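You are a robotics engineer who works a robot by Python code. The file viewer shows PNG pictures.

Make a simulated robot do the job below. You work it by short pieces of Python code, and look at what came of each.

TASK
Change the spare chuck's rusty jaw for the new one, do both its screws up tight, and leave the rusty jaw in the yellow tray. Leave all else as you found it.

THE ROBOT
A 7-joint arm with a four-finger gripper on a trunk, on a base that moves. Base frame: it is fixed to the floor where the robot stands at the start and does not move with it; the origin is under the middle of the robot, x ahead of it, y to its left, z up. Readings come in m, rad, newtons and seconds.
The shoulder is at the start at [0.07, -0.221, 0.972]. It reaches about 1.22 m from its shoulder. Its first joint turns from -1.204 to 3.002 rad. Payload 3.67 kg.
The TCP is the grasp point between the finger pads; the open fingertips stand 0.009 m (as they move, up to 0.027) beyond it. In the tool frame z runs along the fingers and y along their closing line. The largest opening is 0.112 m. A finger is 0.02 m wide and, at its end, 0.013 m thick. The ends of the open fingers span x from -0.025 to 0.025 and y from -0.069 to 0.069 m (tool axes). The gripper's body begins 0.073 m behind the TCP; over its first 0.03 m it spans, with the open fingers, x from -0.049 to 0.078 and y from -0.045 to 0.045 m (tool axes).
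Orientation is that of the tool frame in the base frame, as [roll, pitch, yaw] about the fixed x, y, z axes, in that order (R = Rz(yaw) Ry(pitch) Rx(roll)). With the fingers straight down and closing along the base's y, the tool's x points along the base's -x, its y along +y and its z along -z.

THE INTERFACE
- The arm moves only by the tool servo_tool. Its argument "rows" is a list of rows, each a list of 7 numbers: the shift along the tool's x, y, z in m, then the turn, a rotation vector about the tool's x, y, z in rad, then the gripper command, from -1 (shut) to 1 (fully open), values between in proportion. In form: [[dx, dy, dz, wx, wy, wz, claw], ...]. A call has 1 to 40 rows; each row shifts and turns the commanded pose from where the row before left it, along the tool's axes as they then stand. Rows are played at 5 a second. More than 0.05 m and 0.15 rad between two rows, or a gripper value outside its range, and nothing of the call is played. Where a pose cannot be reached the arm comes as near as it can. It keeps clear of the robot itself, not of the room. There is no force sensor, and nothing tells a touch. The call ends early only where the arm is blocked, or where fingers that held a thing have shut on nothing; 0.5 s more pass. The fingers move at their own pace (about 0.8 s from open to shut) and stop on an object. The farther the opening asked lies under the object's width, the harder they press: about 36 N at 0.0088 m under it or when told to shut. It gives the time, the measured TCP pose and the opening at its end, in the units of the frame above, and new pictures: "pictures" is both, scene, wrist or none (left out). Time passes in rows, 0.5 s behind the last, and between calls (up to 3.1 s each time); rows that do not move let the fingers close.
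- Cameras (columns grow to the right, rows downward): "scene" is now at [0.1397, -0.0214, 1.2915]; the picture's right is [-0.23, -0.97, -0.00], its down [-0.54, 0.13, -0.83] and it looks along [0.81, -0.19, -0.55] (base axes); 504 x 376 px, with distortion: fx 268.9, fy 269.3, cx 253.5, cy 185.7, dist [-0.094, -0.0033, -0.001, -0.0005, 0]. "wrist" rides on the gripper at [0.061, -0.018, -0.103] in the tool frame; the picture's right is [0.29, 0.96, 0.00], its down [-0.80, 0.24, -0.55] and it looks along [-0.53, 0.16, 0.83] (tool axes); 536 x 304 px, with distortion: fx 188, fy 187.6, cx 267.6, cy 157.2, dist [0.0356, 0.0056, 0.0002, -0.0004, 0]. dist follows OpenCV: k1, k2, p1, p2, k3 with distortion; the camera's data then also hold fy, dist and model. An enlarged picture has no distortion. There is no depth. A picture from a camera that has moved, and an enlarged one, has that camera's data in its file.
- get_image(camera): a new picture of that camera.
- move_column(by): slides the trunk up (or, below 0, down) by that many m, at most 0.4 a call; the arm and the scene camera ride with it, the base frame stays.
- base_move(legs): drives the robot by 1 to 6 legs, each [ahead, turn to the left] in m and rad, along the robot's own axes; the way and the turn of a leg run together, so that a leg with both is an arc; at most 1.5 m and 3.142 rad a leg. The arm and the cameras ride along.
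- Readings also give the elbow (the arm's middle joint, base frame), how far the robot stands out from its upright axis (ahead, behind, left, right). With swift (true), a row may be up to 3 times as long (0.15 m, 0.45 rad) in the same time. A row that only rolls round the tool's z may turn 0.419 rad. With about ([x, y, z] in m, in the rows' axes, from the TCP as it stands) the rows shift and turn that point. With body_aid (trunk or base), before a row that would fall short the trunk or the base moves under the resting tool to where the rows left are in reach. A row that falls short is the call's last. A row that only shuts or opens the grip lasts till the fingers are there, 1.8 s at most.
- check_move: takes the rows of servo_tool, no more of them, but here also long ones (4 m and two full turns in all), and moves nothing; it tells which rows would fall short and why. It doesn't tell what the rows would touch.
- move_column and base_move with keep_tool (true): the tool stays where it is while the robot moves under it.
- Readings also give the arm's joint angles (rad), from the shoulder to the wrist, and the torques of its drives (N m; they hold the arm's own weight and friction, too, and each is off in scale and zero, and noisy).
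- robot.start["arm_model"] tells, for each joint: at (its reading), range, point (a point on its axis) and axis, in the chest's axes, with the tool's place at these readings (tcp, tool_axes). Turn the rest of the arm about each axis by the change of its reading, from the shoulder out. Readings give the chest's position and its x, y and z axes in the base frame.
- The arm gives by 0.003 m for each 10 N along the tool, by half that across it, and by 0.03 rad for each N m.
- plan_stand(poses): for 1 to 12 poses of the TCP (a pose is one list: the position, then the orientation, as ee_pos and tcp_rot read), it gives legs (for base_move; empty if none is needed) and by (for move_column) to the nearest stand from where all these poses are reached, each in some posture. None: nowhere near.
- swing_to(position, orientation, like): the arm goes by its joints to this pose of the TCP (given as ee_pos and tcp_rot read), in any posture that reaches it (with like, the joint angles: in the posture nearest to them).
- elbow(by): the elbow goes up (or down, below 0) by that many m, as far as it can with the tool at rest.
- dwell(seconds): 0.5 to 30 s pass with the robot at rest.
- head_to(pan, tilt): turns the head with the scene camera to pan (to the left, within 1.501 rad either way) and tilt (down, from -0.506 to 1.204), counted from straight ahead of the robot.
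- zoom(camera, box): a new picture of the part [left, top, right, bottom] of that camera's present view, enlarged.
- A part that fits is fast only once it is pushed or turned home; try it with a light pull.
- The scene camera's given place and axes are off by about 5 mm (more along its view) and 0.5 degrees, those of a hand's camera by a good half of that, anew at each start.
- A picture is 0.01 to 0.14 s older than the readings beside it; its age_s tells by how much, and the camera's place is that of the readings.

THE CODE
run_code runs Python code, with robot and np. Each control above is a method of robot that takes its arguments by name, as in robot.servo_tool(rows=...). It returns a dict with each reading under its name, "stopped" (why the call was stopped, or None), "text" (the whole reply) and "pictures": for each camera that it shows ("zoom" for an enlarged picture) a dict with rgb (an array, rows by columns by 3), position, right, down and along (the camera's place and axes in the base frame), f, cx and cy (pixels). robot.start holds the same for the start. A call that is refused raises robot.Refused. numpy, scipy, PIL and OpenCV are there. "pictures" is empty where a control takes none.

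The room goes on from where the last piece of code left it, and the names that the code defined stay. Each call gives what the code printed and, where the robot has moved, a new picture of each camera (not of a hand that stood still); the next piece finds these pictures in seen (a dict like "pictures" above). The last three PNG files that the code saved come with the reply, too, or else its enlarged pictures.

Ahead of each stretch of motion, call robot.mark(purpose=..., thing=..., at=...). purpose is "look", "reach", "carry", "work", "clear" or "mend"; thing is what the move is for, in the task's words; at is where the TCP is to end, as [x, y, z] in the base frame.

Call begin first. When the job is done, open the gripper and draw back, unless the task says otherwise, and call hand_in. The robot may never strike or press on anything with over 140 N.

Request:
begin()

```text
The code runs in /workdir/runs/start0.
clock: 0.0
ee_pos: [0.7622, -0.442, 1.0608]
tcp_rot: [3.14, 0.0, -3.141]
finger_gap: 0.1118
joint angles: [2.69, 0.105, -0.316, 1.477, 0.051, -1.204, -0.346]
joint torques: [38.82, -9.85, -2.92, -16.98, -0.07, 0.34, -0.27]
elbow: [0.326, -0.2861, 1.4215]
trunk travel left (down, up): [-0.42, 0.42]
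robot x, y, heading: [-0.0005, -0.0015, -0.002]
stands out: [0.821, 0.28, 0.3, 0.52]
chest position: [0.0016, -0.0003, 0.9722]
chest axes: [[1.0, 0.0, -0.0002], [0.0, 1.0, 0.0004], [0.0002, -0.0004, 1.0]]
head pan, tilt: [-0.23, 0.585]
at 0 s; pictures: scene, wrist
```

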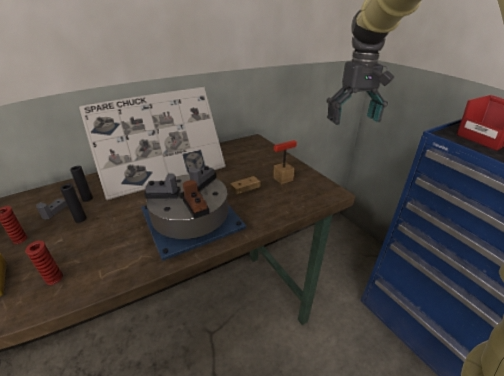

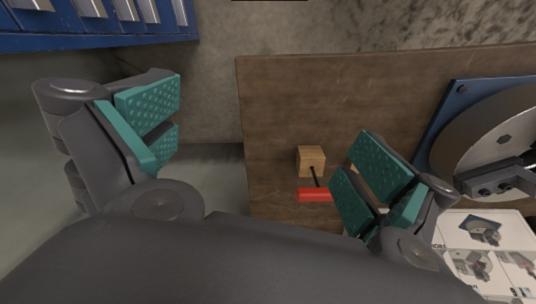

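```python
from PIL import Image
import cv2, json
print(robot.start.keys())
print(robot.start['arm_model'])
def sv(p,name): Image.fromarray(p['rgb']).save(name)
r=robot.zoom(camera='scene',box=[70,80,235,203]); print(r['text']); sv(r['pictures']['zoom'],'a.png'); print(r['pictures']['zoom']['rgb'].shape)
r=robot.zoom(camera='scene',box=[130,145,260,265]); sv(r['pictures']['zoom'],'b.png')
r=robot.zoom(camera='scene',box=[0,150,130,300]); sv(r['pictures']['zoom'],'c.png')
```

```text
dict_keys(['stopped', 'text', 'clock', 'ee_pos', 'tcp_rot', 'finger_gap', 'joint angles', 'joint torques', 'elbow', 'trunk travel left (down, up)', 'robot x, y, heading', 'stands out', 'chest position', 'chest axes', 'head pan, tilt', 'pictures', 'arm_model'])
{'at': [2.68885, 0.10385, -0.31521, 1.47602, 0.05044, -1.20445, -0.34592], 'range': [[-1.15192, 2.96706], [-0.40143, 2.56563], [-2.56563, 2.56563], [0.03491, 2.51327], [-2.86234, 2.86234], [-2.00713, 2.00713], [-3.00197, 3.00197]], 'point': [[0.0698, -0.1358, 0.0001], [0.0698, -0.2211, 0.0002], [0.1377, -0.2372, 0.1397], [0.3267, -0.2861, 0.4491], [0.4745, -0.3375, 0.4282], [0.7612, -0.4409, 0.3114], [0.7612, -0.441, 0.2564]], 'axis': [[0.0, -1.0, 0.0004], [0.8994, -0.0002, -0.4372], [0.4349, -0.1033, 0.8945], [0.3219, 0.9456, -0.0473], [0.8783, -0.3169, -0.3579], [-0.3393, -0.9407, 0.0002], [0.0003, -0.0003, -1.0]], 'slides': [False, False, False, False, False, False, False], 'tcp': [0.7613, -0.441, 0.0899], 'tool_axes': [[-1.0, 0.0003, -0.0003], [0.0003, 1.0, -0.0003], [0.0003, -0.0003, -1.0]]}
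2.83 times; it has an f, cx and cy of its own
(376, 504, 3)
at 0 s; pictures: a.png, b.png, c.png
```

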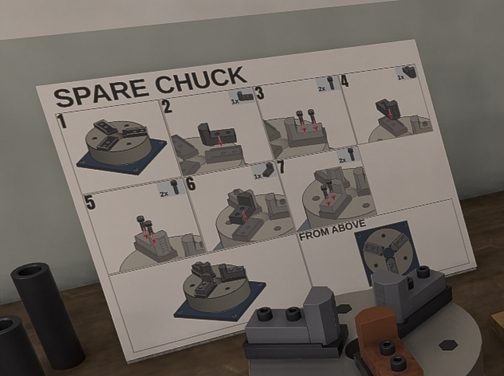

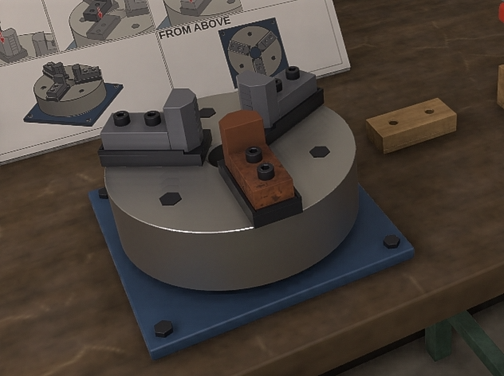

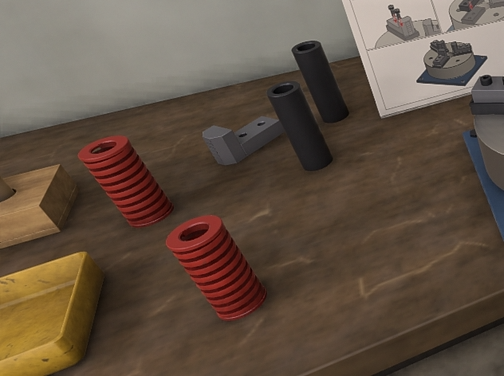

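```python
Z={}
def zm(cam,box,name,scale=2):
    r=robot.zoom(camera=cam,box=[int(b) for b in box]); p=r['pictures']['zoom']; Z[name]=p
    im=Image.fromarray(p['rgb']); im=im.resize((im.width*scale,im.height*scale),Image.BICUBIC); im.save(name+'.png'); return p
zm('scene',[80,95,160,155],'a');zm('scene',[140,88,220,148],'b');zm('scene',[100,128,190,195],'c')
print({k:v for k,v in Z['a'].items() if k!='rgb'})
print({k:v for k,v in robot.start['pictures']['scene'].items() if k!='rgb'})
print({k:v for k,v in robot.start['pictures']['wrist'].items() if k!='rgb'})
```

```text
{'position': array([ 0.1397, -0.0214,  1.2915]), 'right': array([-2.281e-01, -9.736e-01, -3.000e-04]), 'down': array([-0.5373,  0.1262, -0.8339]), 'along': array([ 0.8119, -0.1901, -0.5519]), 'f': 1522.6, 'cx': 1039.9, 'cy': 546.9, 'age_s': 0.097}
{'position': array([ 0.1397, -0.0214,  1.2915]), 'right': array([-2.281e-01, -9.736e-01, -3.000e-04]), 'down': array([-0.5373,  0.1262, -0.8339]), 'along': array([ 0.8119, -0.1901, -0.5519]), 'f': 268.9, 'cx': 253.5, 'cy': 185.7, 'fy': 269.3, 'dist': array([-0.094 , -0.0033, -0.001 , -0.0005,  0.    ]), 'model': 'radial', 'age_s': 0.097}
{'position': array([ 0.6998, -0.4607,  1.1644]), 'right': array([-2.877e-01,  9.578e-01, -9.000e-04]), 'down': array([0.7964, 0.2397, 0.5553]), 'along': array([ 0.532 ,  0.159 , -0.8317]), 'f': 188.0, 'cx': 267.6, 'cy': 157.2, 'fy': 187.6, 'dist': array([ 0.0356,  0.0056,  0.0002, -0.0004,  0.    ]), 'model': 'radial', 'age_s': 0.101}
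at 0 s; pictures: a.png, b.png, c.png
```

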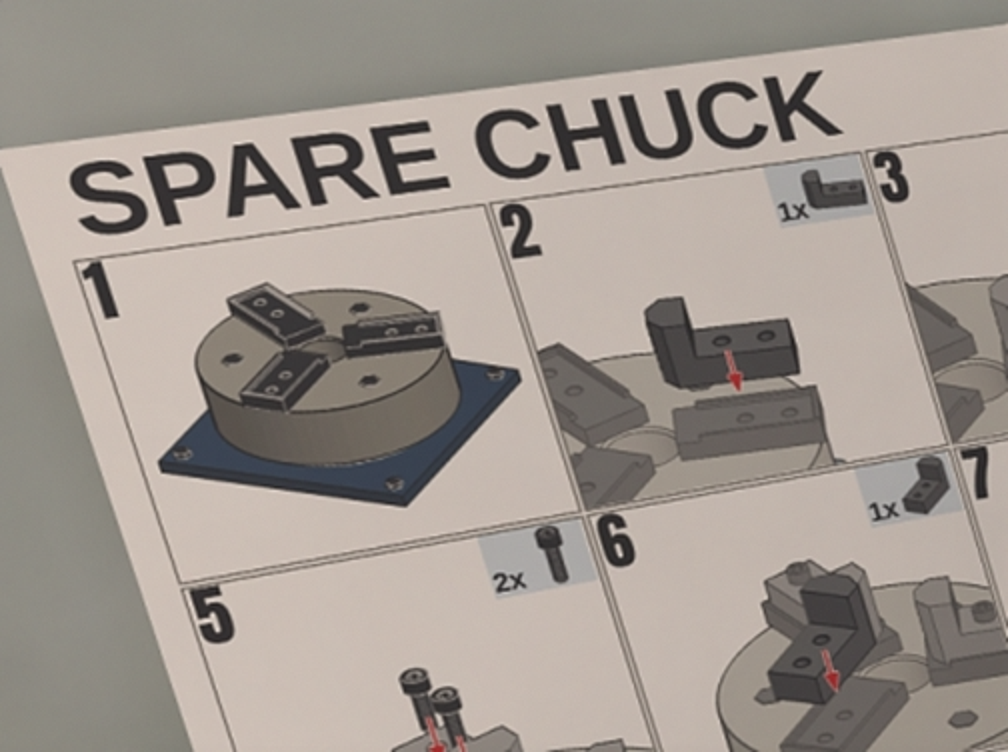

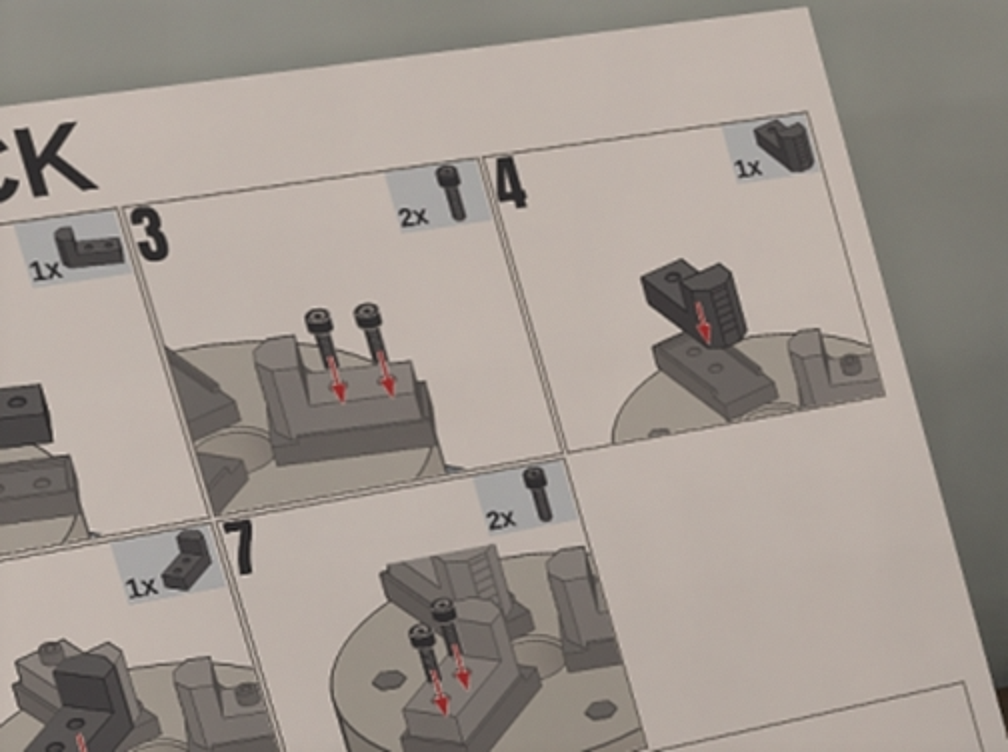

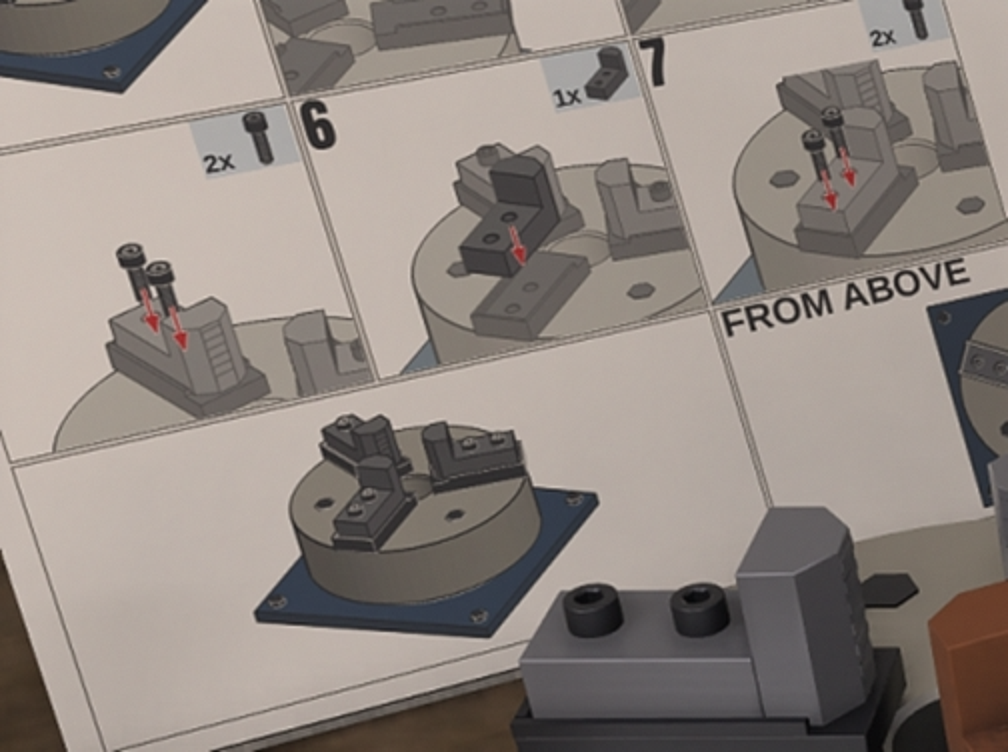

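```python
zm('scene',[155,165,235,225],'jaw0');zm('scene',[225,135,305,195],'key0');zm('wrist',[270,135,400,210],'keyw0')
```

```text
at 0 s; pictures: jaw0.png, key0.png, keyw0.png
```

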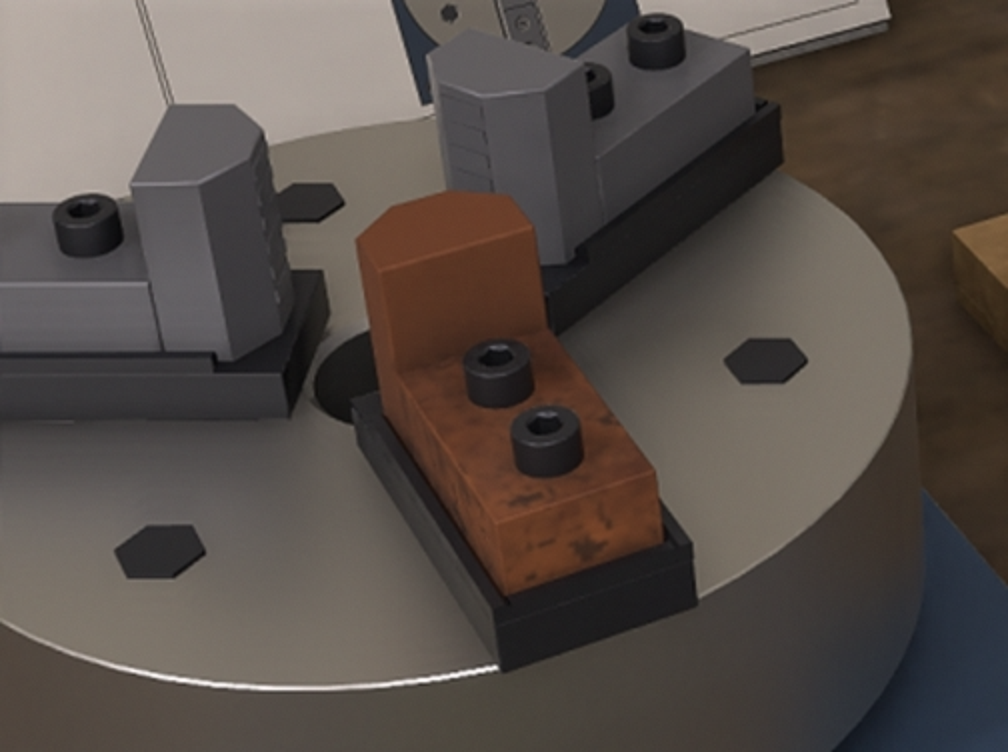

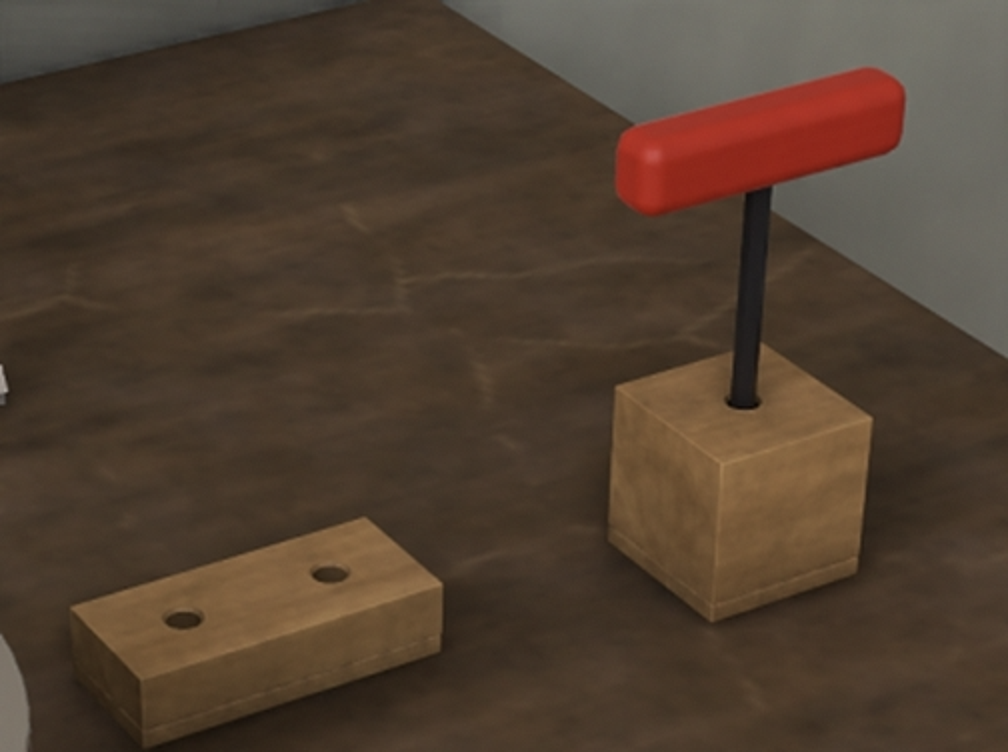

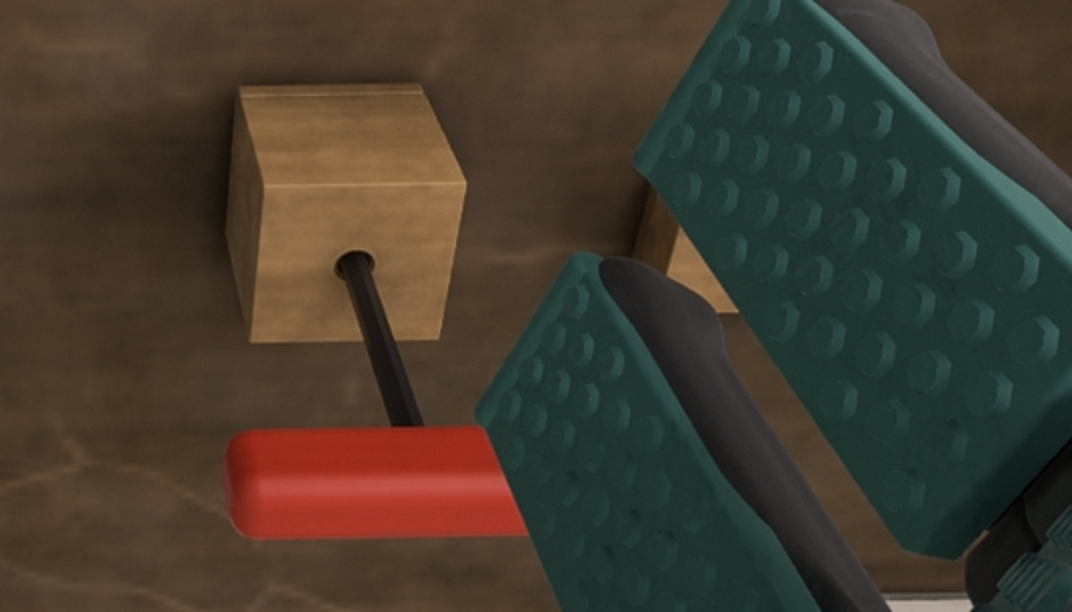

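```python
from scipy.spatial.transform import Rotation as Rot
from scipy.optimize import least_squares
np.set_printoptions(precision=4,suppress=True,linewidth=160)
def ray(p,u,v,s=1):
    # u,v in a picture scaled by s
    u=(u+0.5)/s-0.5; v=(v+0.5)/s-0.5
    if 'dist' in p:
        K=np.array([[p['f'],0,p['cx']],[0,p.get('fy',p['f']),p['cy']],[0,0,1]])
        x,y=cv2.undistortPointsIter(np.array([[[u,v]]],float),K,np.array(p['dist']),None,None,(cv2.TERM_CRITERIA_COUNT,50,0))[0,0]
    else: x=(u-p['cx'])/p['f']; y=(v-p['cy'])/p['f']
    d=p['right']*x+p['down']*y+p['along']; return np.array(p['position']),d/np.linalg.norm(d)
def proj(p,X,s=1):
    X=np.atleast_2d(X)-p['position']; c=np.stack([X@p['right'],X@p['down'],X@p['along']],1)
    if 'dist' in p:
        K=np.array([[p['f'],0,p['cx']],[0,p.get('fy',p['f']),p['cy']],[0,0,1]])
        uv=cv2.projectPoints(c,np.zeros(3),np.zeros(3),K,np.array(p['dist']))[0][:,0]
    else: uv=c[:,:2]/c[:,2:]*p['f']+[p['cx'],p['cy']]
    return (uv+0.5)*s-0.5
def tri(*rays):
    A=np.zeros((3,3));b=np.zeros(3)
    for o,d in rays:
        M=np.eye(3)-np.outer(d,d);A+=M;b+=M@o
    X=np.linalg.solve(A,b); return X,[round(float(np.linalg.norm(np.cross(X-o,d))),4) for o,d in rays]
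def onz(r,z):
    o,d=r; return o+d*(z-o[2])/d[2]
k,w=Z['key0'],Z['keyw0']
for n,a,b in [('hole',(742,402),(354,264)),('c1',(722,463),(466,182)),('c2',(871,417),(264,184)),('c3',(616,386),(439,339)),('c4',(765,344),(250,342)),('b1',(712,622),(420,84)),('b2',(857,570),(239,87))]:
    print(n,tri(ray(k,*a,2),ray(w,*b,2)))
robot.mark(purpose='look',thing='yellow tray and new jaw',at=list(robot.start['ee_pos']))
r=robot.head_to(pan=0.55,tilt=0.65); print(r['text'])
```

```text
hole (array([ 0.9007, -0.3044,  0.8397]), [0.0047, 0.0047])
c1 (array([ 0.8687, -0.2882,  0.8404]), [0.0044, 0.0044])
c2 (array([ 0.8848, -0.3361,  0.8391]), [0.0043, 0.0043])
c3 (array([ 0.9161, -0.273 ,  0.8408]), [0.0051, 0.0051])
c4 (array([ 0.9319, -0.3213,  0.8399]), [0.0056, 0.0056])
b1 (array([ 0.8693, -0.2881,  0.7897]), [0.0048, 0.0048])
b2 (array([ 0.8851, -0.336 ,  0.7896]), [0.0046, 0.0046])
clock: 1.5
ee_pos: [0.7622, -0.442, 1.0608]
tcp_rot: [3.14, 0.0, -3.141]
finger_gap: 0.1118
joint angles: [2.69, 0.105, -0.316, 1.477, 0.051, -1.204, -0.346]
joint torques: [38.72, -9.63, -2.92, -16.86, -0.17, 0.32, -0.17]
elbow: [0.326, -0.2861, 1.4215]
trunk travel left (down, up): [-0.42, 0.42]
robot x, y, heading: [-0.0005, -0.0015, -0.002]
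stands out: [0.821, 0.28, 0.3, 0.52]
chest position: [0.0016, -0.0003, 0.9722]
chest axes: [[1.0, 0.0, -0.0002], [0.0, 1.0, 0.0004], [0.0002, -0.0004, 1.0]]
head pan, tilt: [0.55, 0.651]
at 2 s; pictures: scene, wrist
```

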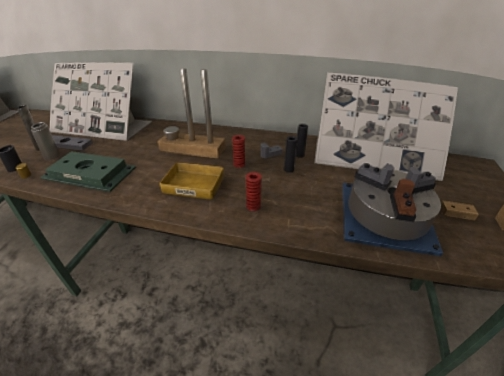

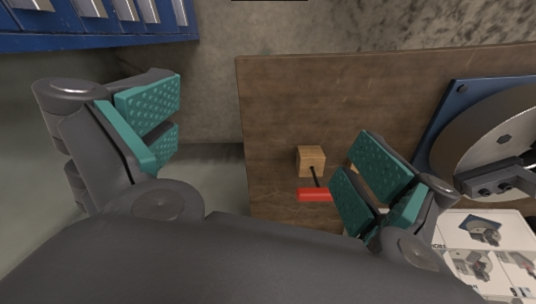

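```python
S1=seen['scene']; S0=robot.start['pictures']['scene']; W0=robot.start['pictures']['wrist']
print({k:v for k,v in S1.items() if k!='rgb'})
zm('scene',[235,120,315,180],'nj1');zm('scene',[145,125,275,220],'tray1');zm('scene',[340,155,460,260],'ch1')
for n,u,v in [('tray',192,188),('newjaw',270,155),('spring',254,207),('chuckc',345,238),('chuckc',442,255),('edge',130,221),('edge',440,283)]:
    print(n,onz(ray(S1,u,v),0.79))
```

```text
{'position': array([0.1267, 0.0463, 1.2856]), 'right': array([ 0.5223, -0.8528, -0.0004]), 'down': array([-0.5167, -0.316 , -0.7957]), 'along': array([ 0.6784,  0.4158, -0.6057]), 'f': 268.9, 'cx': 253.5, 'cy': 185.7, 'fy': 269.3, 'dist': array([-0.094 , -0.0033, -0.001 , -0.0005,  0.    ]), 'model': 'radial', 'age_s': 0.079}
tray [0.5749 0.5391 0.79  ]
newjaw [0.8673 0.4308 0.79  ]
spring [0.5999 0.3348 0.79  ]
chuckc [0.6184 0.0843 0.79  ]
chuckc [ 0.6836 -0.1393  0.79  ]
edge [0.3797 0.5847 0.79  ]
edge [ 0.5959 -0.1395  0.79  ]
at 2 s; pictures: nj1.png, tray1.png, ch1.png
```

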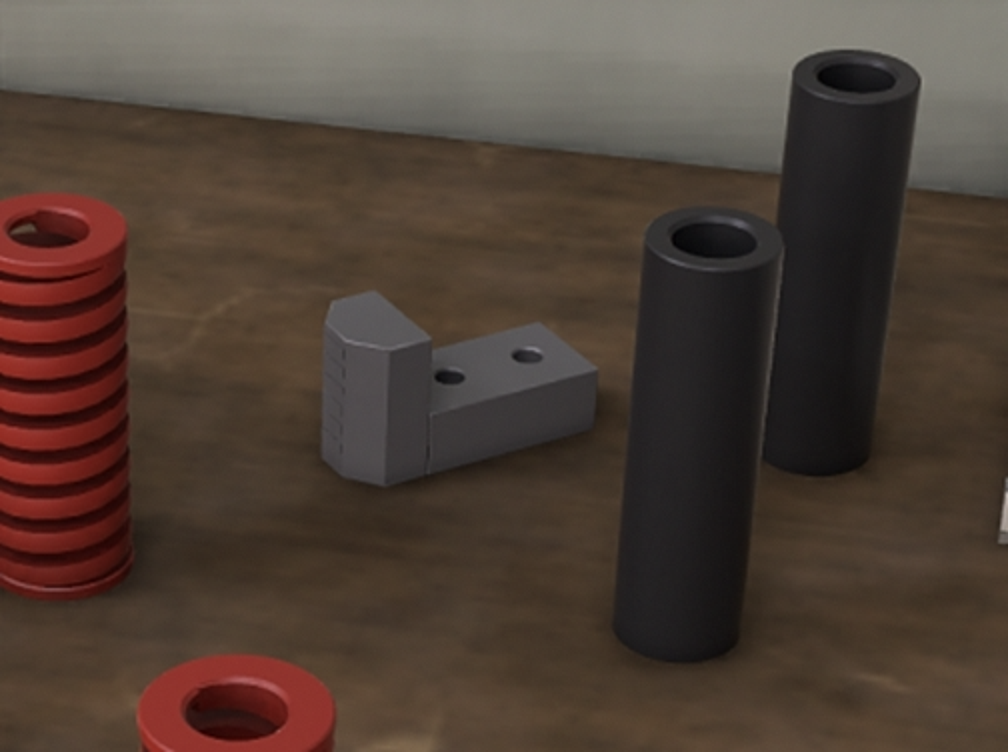

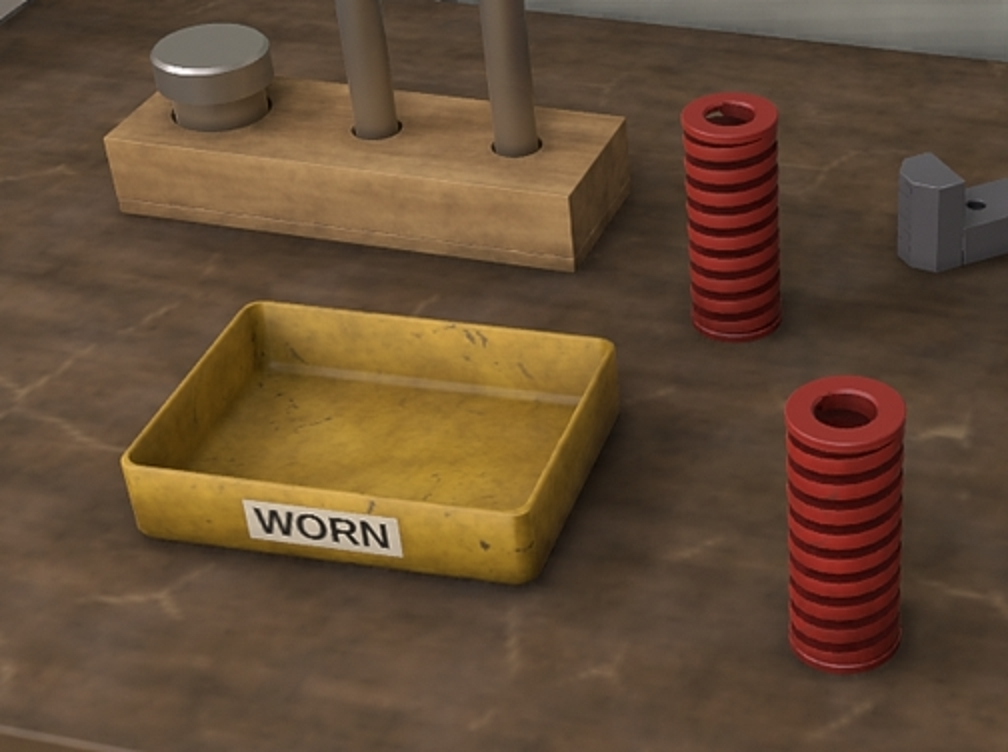

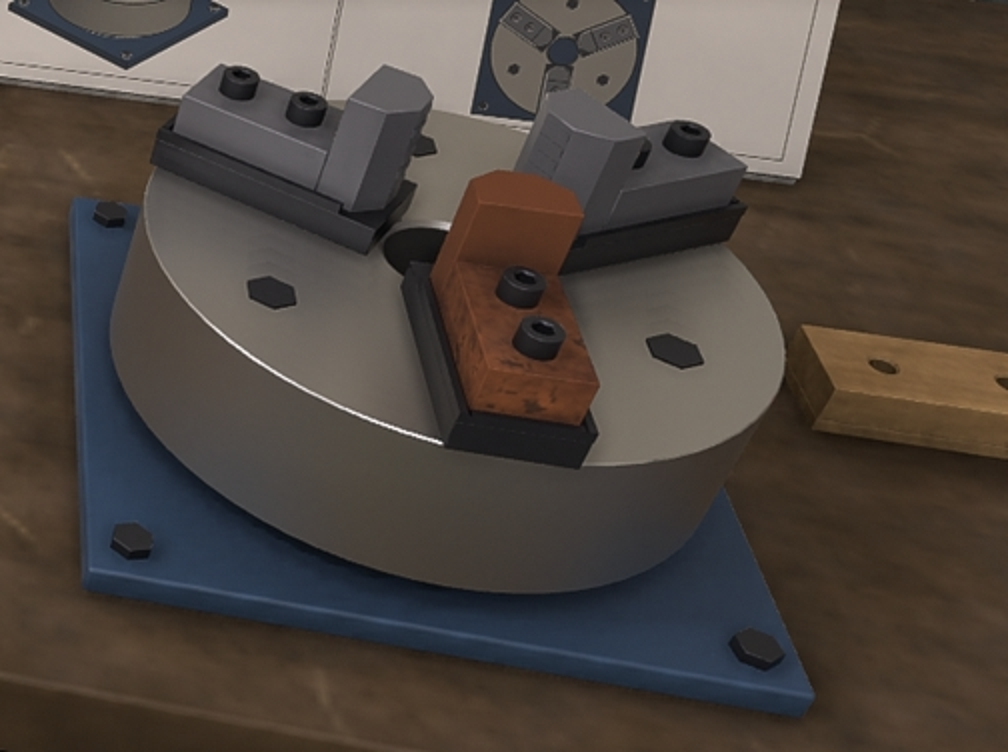

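```python
import time
t=time.time();zm('wrist',[410,70,536,141],'chw0a');zm('wrist',[420,140,536,206],'chw0b');print(time.time()-t)
n=Z['nj1']
for nm,u,v in [('nj bottom tail near',592,430),('nj bottom step',428,473),('nj chamf',386,486),('nose',343,477),('nose2',322,458),('tube1',677,625),('tube2',818,445),('spring',62,565)]:
    print(nm,onz(ray(n,u,v,2),0.79))
for nm,u,v in [('board br',226,168),('board bl',106,199),('bench corner',353,197)]:
    print(nm,onz(ray(S0,u,v),0.79))
print('board tr',tri(ray(S0,205,87),ray(S1,458,86)),'tl',tri(ray(S0,79,102),ray(S1,327,71)))
print('screw outer',tri(ray(Z['jaw0'],545,424,2),ray(Z['ch1'],542,330,2)),'inner',tri(ray(Z['jaw0'],497,357,2),ray(Z['ch1'],523,279,2)))
t=Z['tray1']
for nm,u,v in [('tray bl',138,535),('tray br',535,586)]: print(nm,onz(ray(t,u,v,2),0.79))
yaw=np.pi+0.3
poses=[[0.9,-0.3,0.95,np.pi,0,yaw+np.pi/2],[0.68,-0.02,1.05,np.pi,0,yaw],[0.68,-0.02,0.92,np.pi,0,yaw],[0.57,0.54,0.83,np.pi,0,yaw],[0.87,0.43,0.82,np.pi,0,-0.4],[0.87,0.43,1.0,np.pi,0,-0.4]]
print(robot.plan_stand(poses=poses)['text'])
```

```text
1.9918246269226074
nj bottom tail near [0.8966 0.3962 0.79  ]
nj bottom step [0.8508 0.4252 0.79  ]
nj chamf [0.8384 0.432  0.79  ]
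nose [0.8363 0.4448 0.79  ]
nose2 [0.8422 0.4551 0.79  ]
tube1 [0.8175 0.3314 0.79  ]
tube2 [0.9229 0.3368 0.79  ]
spring [0.7565 0.4872 0.79  ]
board br [ 1.0182 -0.121   0.79  ]
board bl [0.9102 0.2881 0.79  ]
bench corner [ 0.74   -0.4909  0.79  ]
board tr (array([ 1.0937, -0.0743,  1.0744]), [0.0017, 0.0017]) tl (array([1.0004, 0.3073, 1.0765]), [0.0057, 0.0057])
screw outer (array([ 0.6029, -0.011 ,  0.9608]), [0.0007, 0.0007]) inner (array([ 0.6268, -0.004 ,  0.9593]), [0.0007, 0.0007])
tray bl [0.5093 0.6002 0.79  ]
tray br [0.5652 0.4505 0.79  ]
legs: [[0.0, 0.785], [0.3182, 0.0], [0.0, -0.785]]
by: -0.1
at 2 s; pictures: scene, wrist, chw0a.png, chw0b.png
```

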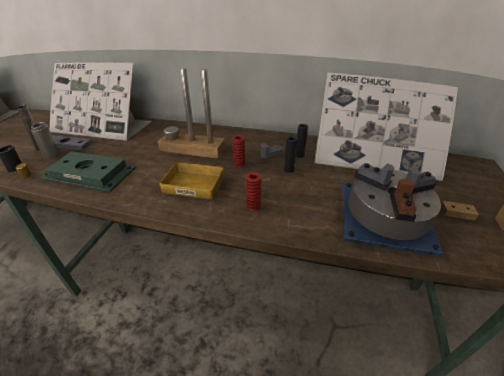

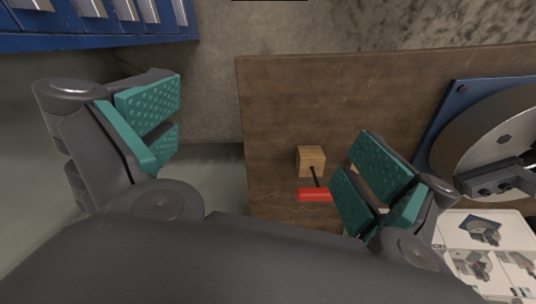

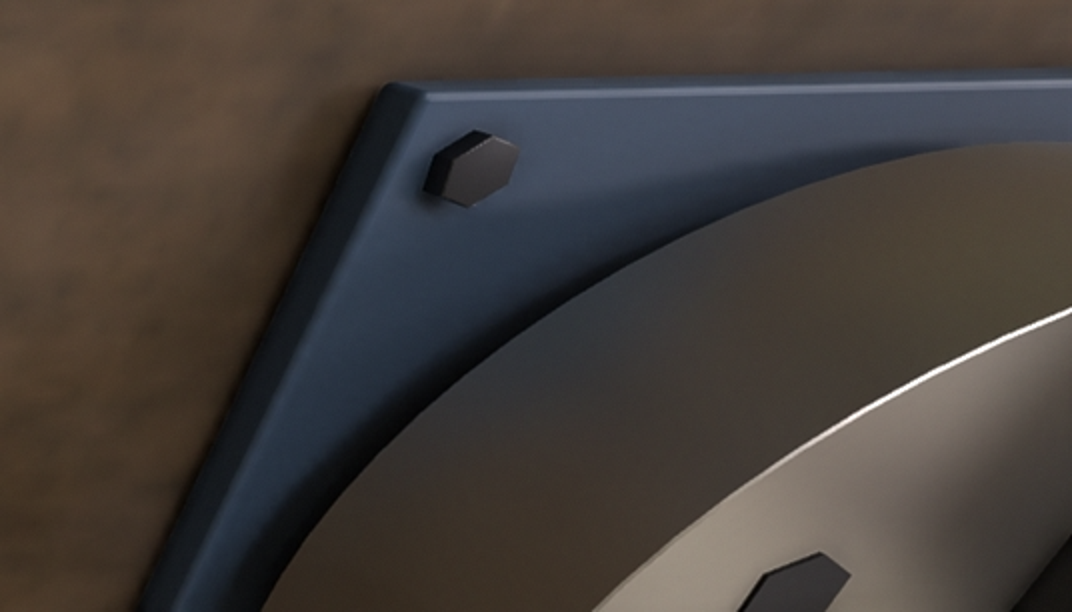

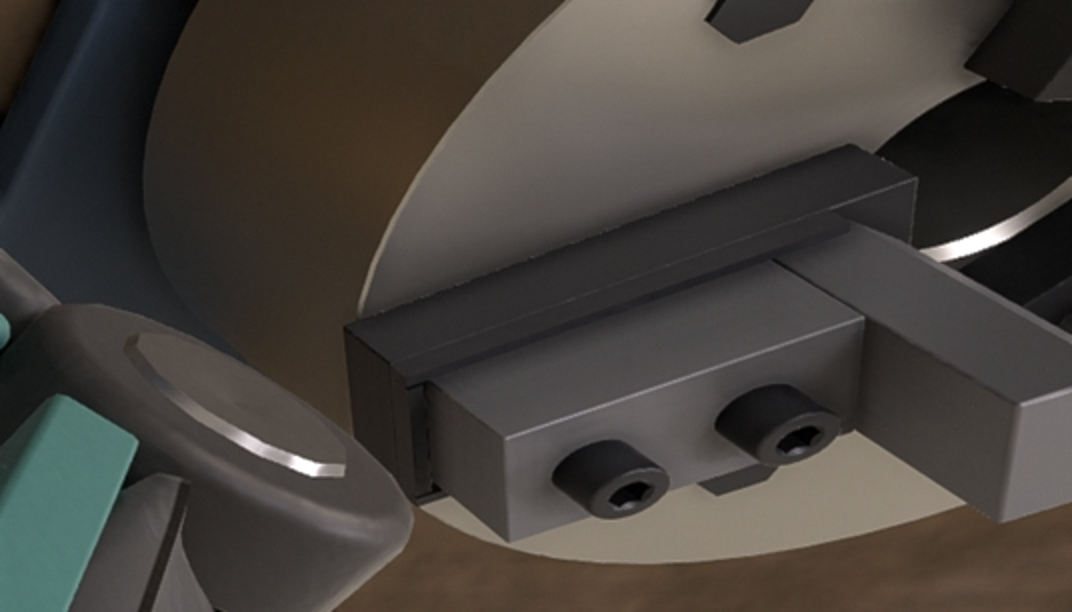

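```python
robot.mark(purpose='reach',thing='stand at the spare chuck',at=[0.762,-0.442,1.061])
r=robot.base_move(legs=[[0.09,0.45]],keep_tool=True); print(r['text'])
S2=r['pictures']['scene']
robot.mark(purpose='look',thing='spare chuck and hex key',at=[0.762,-0.442,1.061])
r=robot.head_to(pan=-0.5,tilt=0.65); print(r['text'])
S3=r['pictures']['scene']; last=r
print({k:v for k,v in r.items() if k not in('pictures','text')})
```

```text
clock: 6.3
ee_pos: [0.7585, -0.4484, 1.0621]
tcp_rot: [-3.141, -0.003, 3.134]
finger_gap: 0.1118
joint angles: [2.958, 0.145, -1.0, 1.827, 0.084, -1.096, -0.595]
joint torques: [17.77, -22.47, -3.45, -16.59, -0.23, 0.54, -0.19]
elbow: [0.3937, -0.1971, 1.4728]
trunk travel left (down, up): [-0.421, 0.419]
robot x, y, heading: [0.0879, 0.0203, 0.439]
stands out: [0.471, 0.28, 0.3, 0.789]
chest position: [0.0883, 0.0191, 0.9724]
chest axes: [[0.904, 0.4276, -0.0001], [-0.4276, 0.904, 0.0005], [0.0003, -0.0004, 1.0]]
head pan, tilt: [0.55, 0.651]
clock: 8.0
ee_pos: [0.7586, -0.4483, 1.0621]
tcp_rot: [-3.141, -0.003, 3.134]
finger_gap: 0.1118
joint angles: [2.958, 0.145, -1.0, 1.827, 0.084, -1.096, -0.595]
joint torques: [18.23, -22.94, -3.25, -16.57, -0.25, 0.33, -0.13]
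elbow: [0.3937, -0.1971, 1.4728]
trunk travel left (down, up): [-0.421, 0.419]
robot x, y, heading: [0.0879, 0.0203, 0.439]
stands out: [0.471, 0.28, 0.3, 0.789]
chest position: [0.0883, 0.0191, 0.9724]
chest axes: [[0.904, 0.4276, -0.0001], [-0.4276, 0.904, 0.0005], [0.0003, -0.0004, 1.0]]
head pan, tilt: [-0.497, 0.651]
{'stopped': None, 'clock': 8.0, 'ee_pos': [0.7586, -0.4483, 1.0621], 'tcp_rot': [-3.141, -0.003, 3.134], 'finger_gap': 0.1118, 'joint angles': [2.958, 0.145, -1.0, 1.827, 0.084, -1.096, -0.595], 'joint torques': [18.23, -22.94, -3.25, -16.57, -0.25, 0.33, -0.13], 'elbow': [0.3937, -0.1971, 1.4728], 'trunk travel left (down, up)': [-0.421, 0.419], 'robot x, y, heading': [0.0879, 0.0203, 0.439], 'stands out': [0.471, 0.28, 0.3, 0.789], 'chest position': [0.0883, 0.0191, 0.9724], 'chest axes': [[0.904, 0.4276, -0.0001], [-0.4276, 0.904, 0.0005], [0.0003, -0.0004, 1.0]], 'head pan, tilt': [-0.497, 0.651]}
at 8 s; pictures: scene, wrist
```

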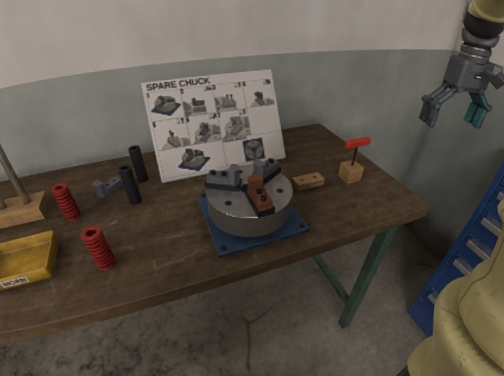

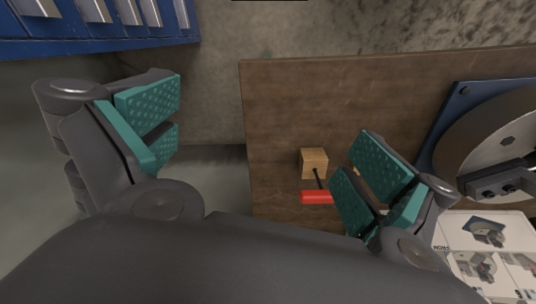

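```python
W3=seen['wrist']
zm('scene',[212,160,296,223],'jaw3');zm('scene',[290,132,374,195],'key3');zm('scene',[410,55,504,135],'grip3')
def Rof(r): return Rot.from_euler('xyz',r['tcp_rot']).as_matrix()
def camR(p): return np.stack([p['right'],p['down'],p['along']],1)
for rr,w in [(robot.start,W0),(last,W3)]:
    R=Rof(rr); print(R.T@(w['position']-rr['ee_pos']), Rot.from_matrix(R.T@camR(w)).as_rotvec())
print(S3['position'])
```

```text
[ 0.0624 -0.0185 -0.1036] [-0.5033 -0.3777  1.2397]
[ 0.0631 -0.0197 -0.1007] [-0.5043 -0.3754  1.2386]
[0.2224 0.0352 1.2858]
at 8 s; pictures: jaw3.png, key3.png, grip3.png
```

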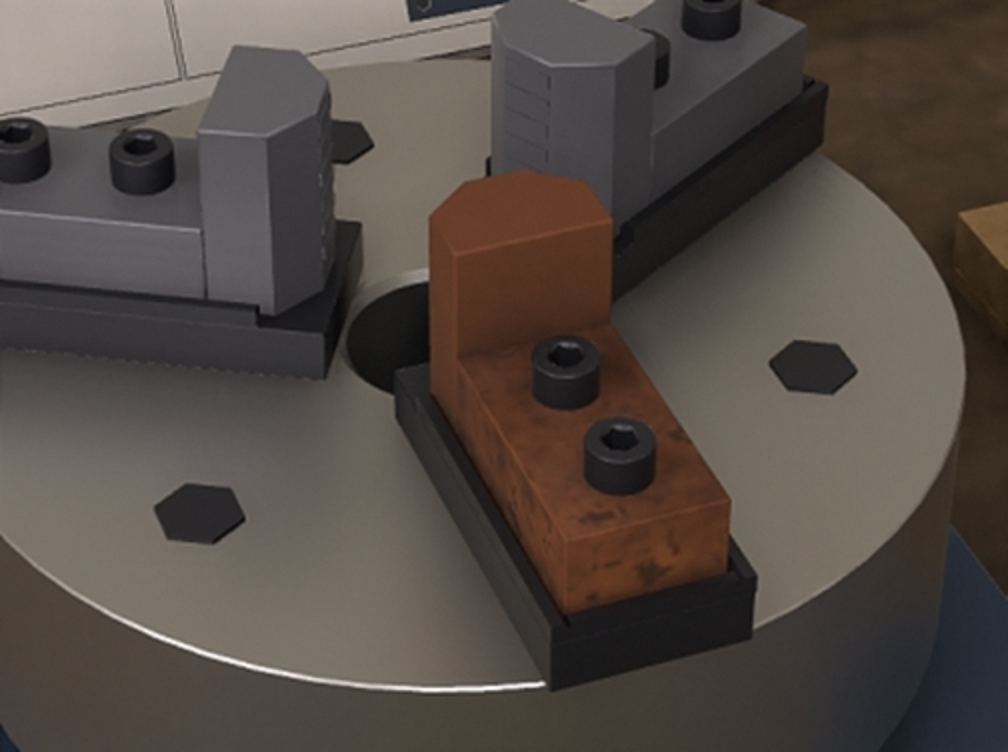

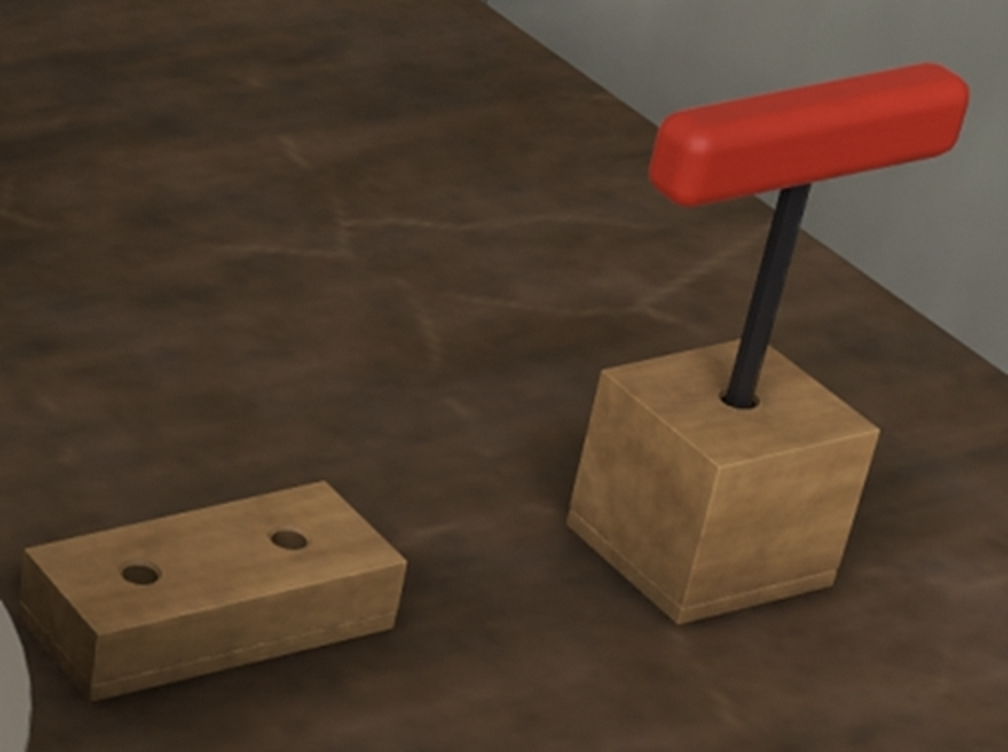

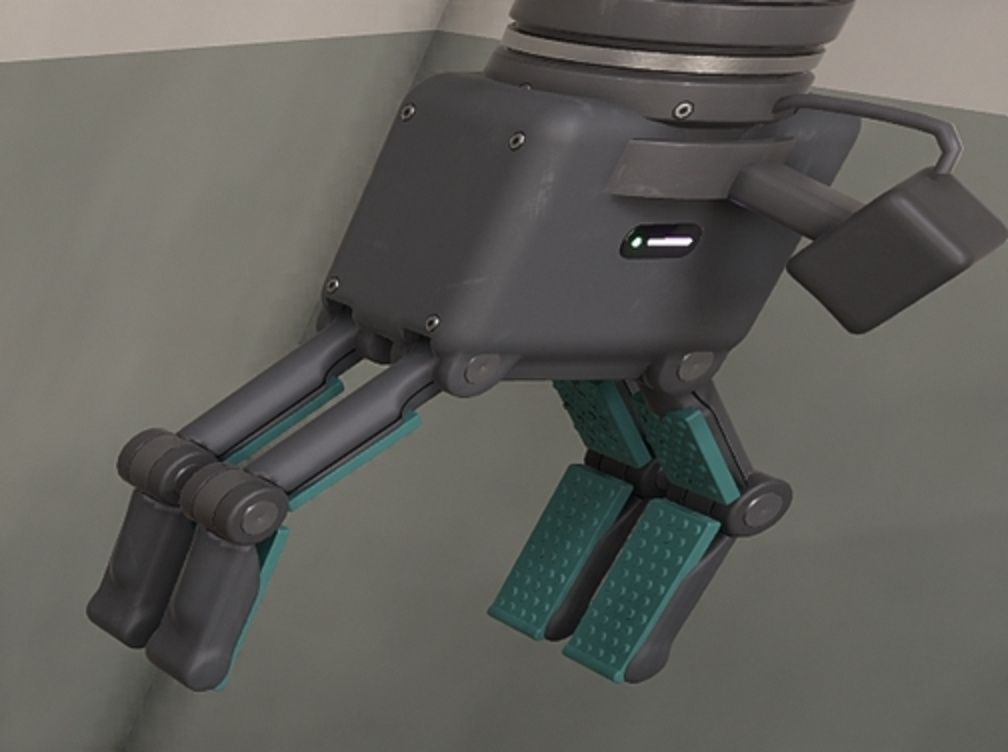

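```python
zm('wrist',[270,143,385,208],'keyw3');zm('wrist',[420,135,536,201],'chw3');zm('scene',[75,140,165,210],'nj3')
```

```text
at 8 s; pictures: keyw3.png, chw3.png, nj3.png
```

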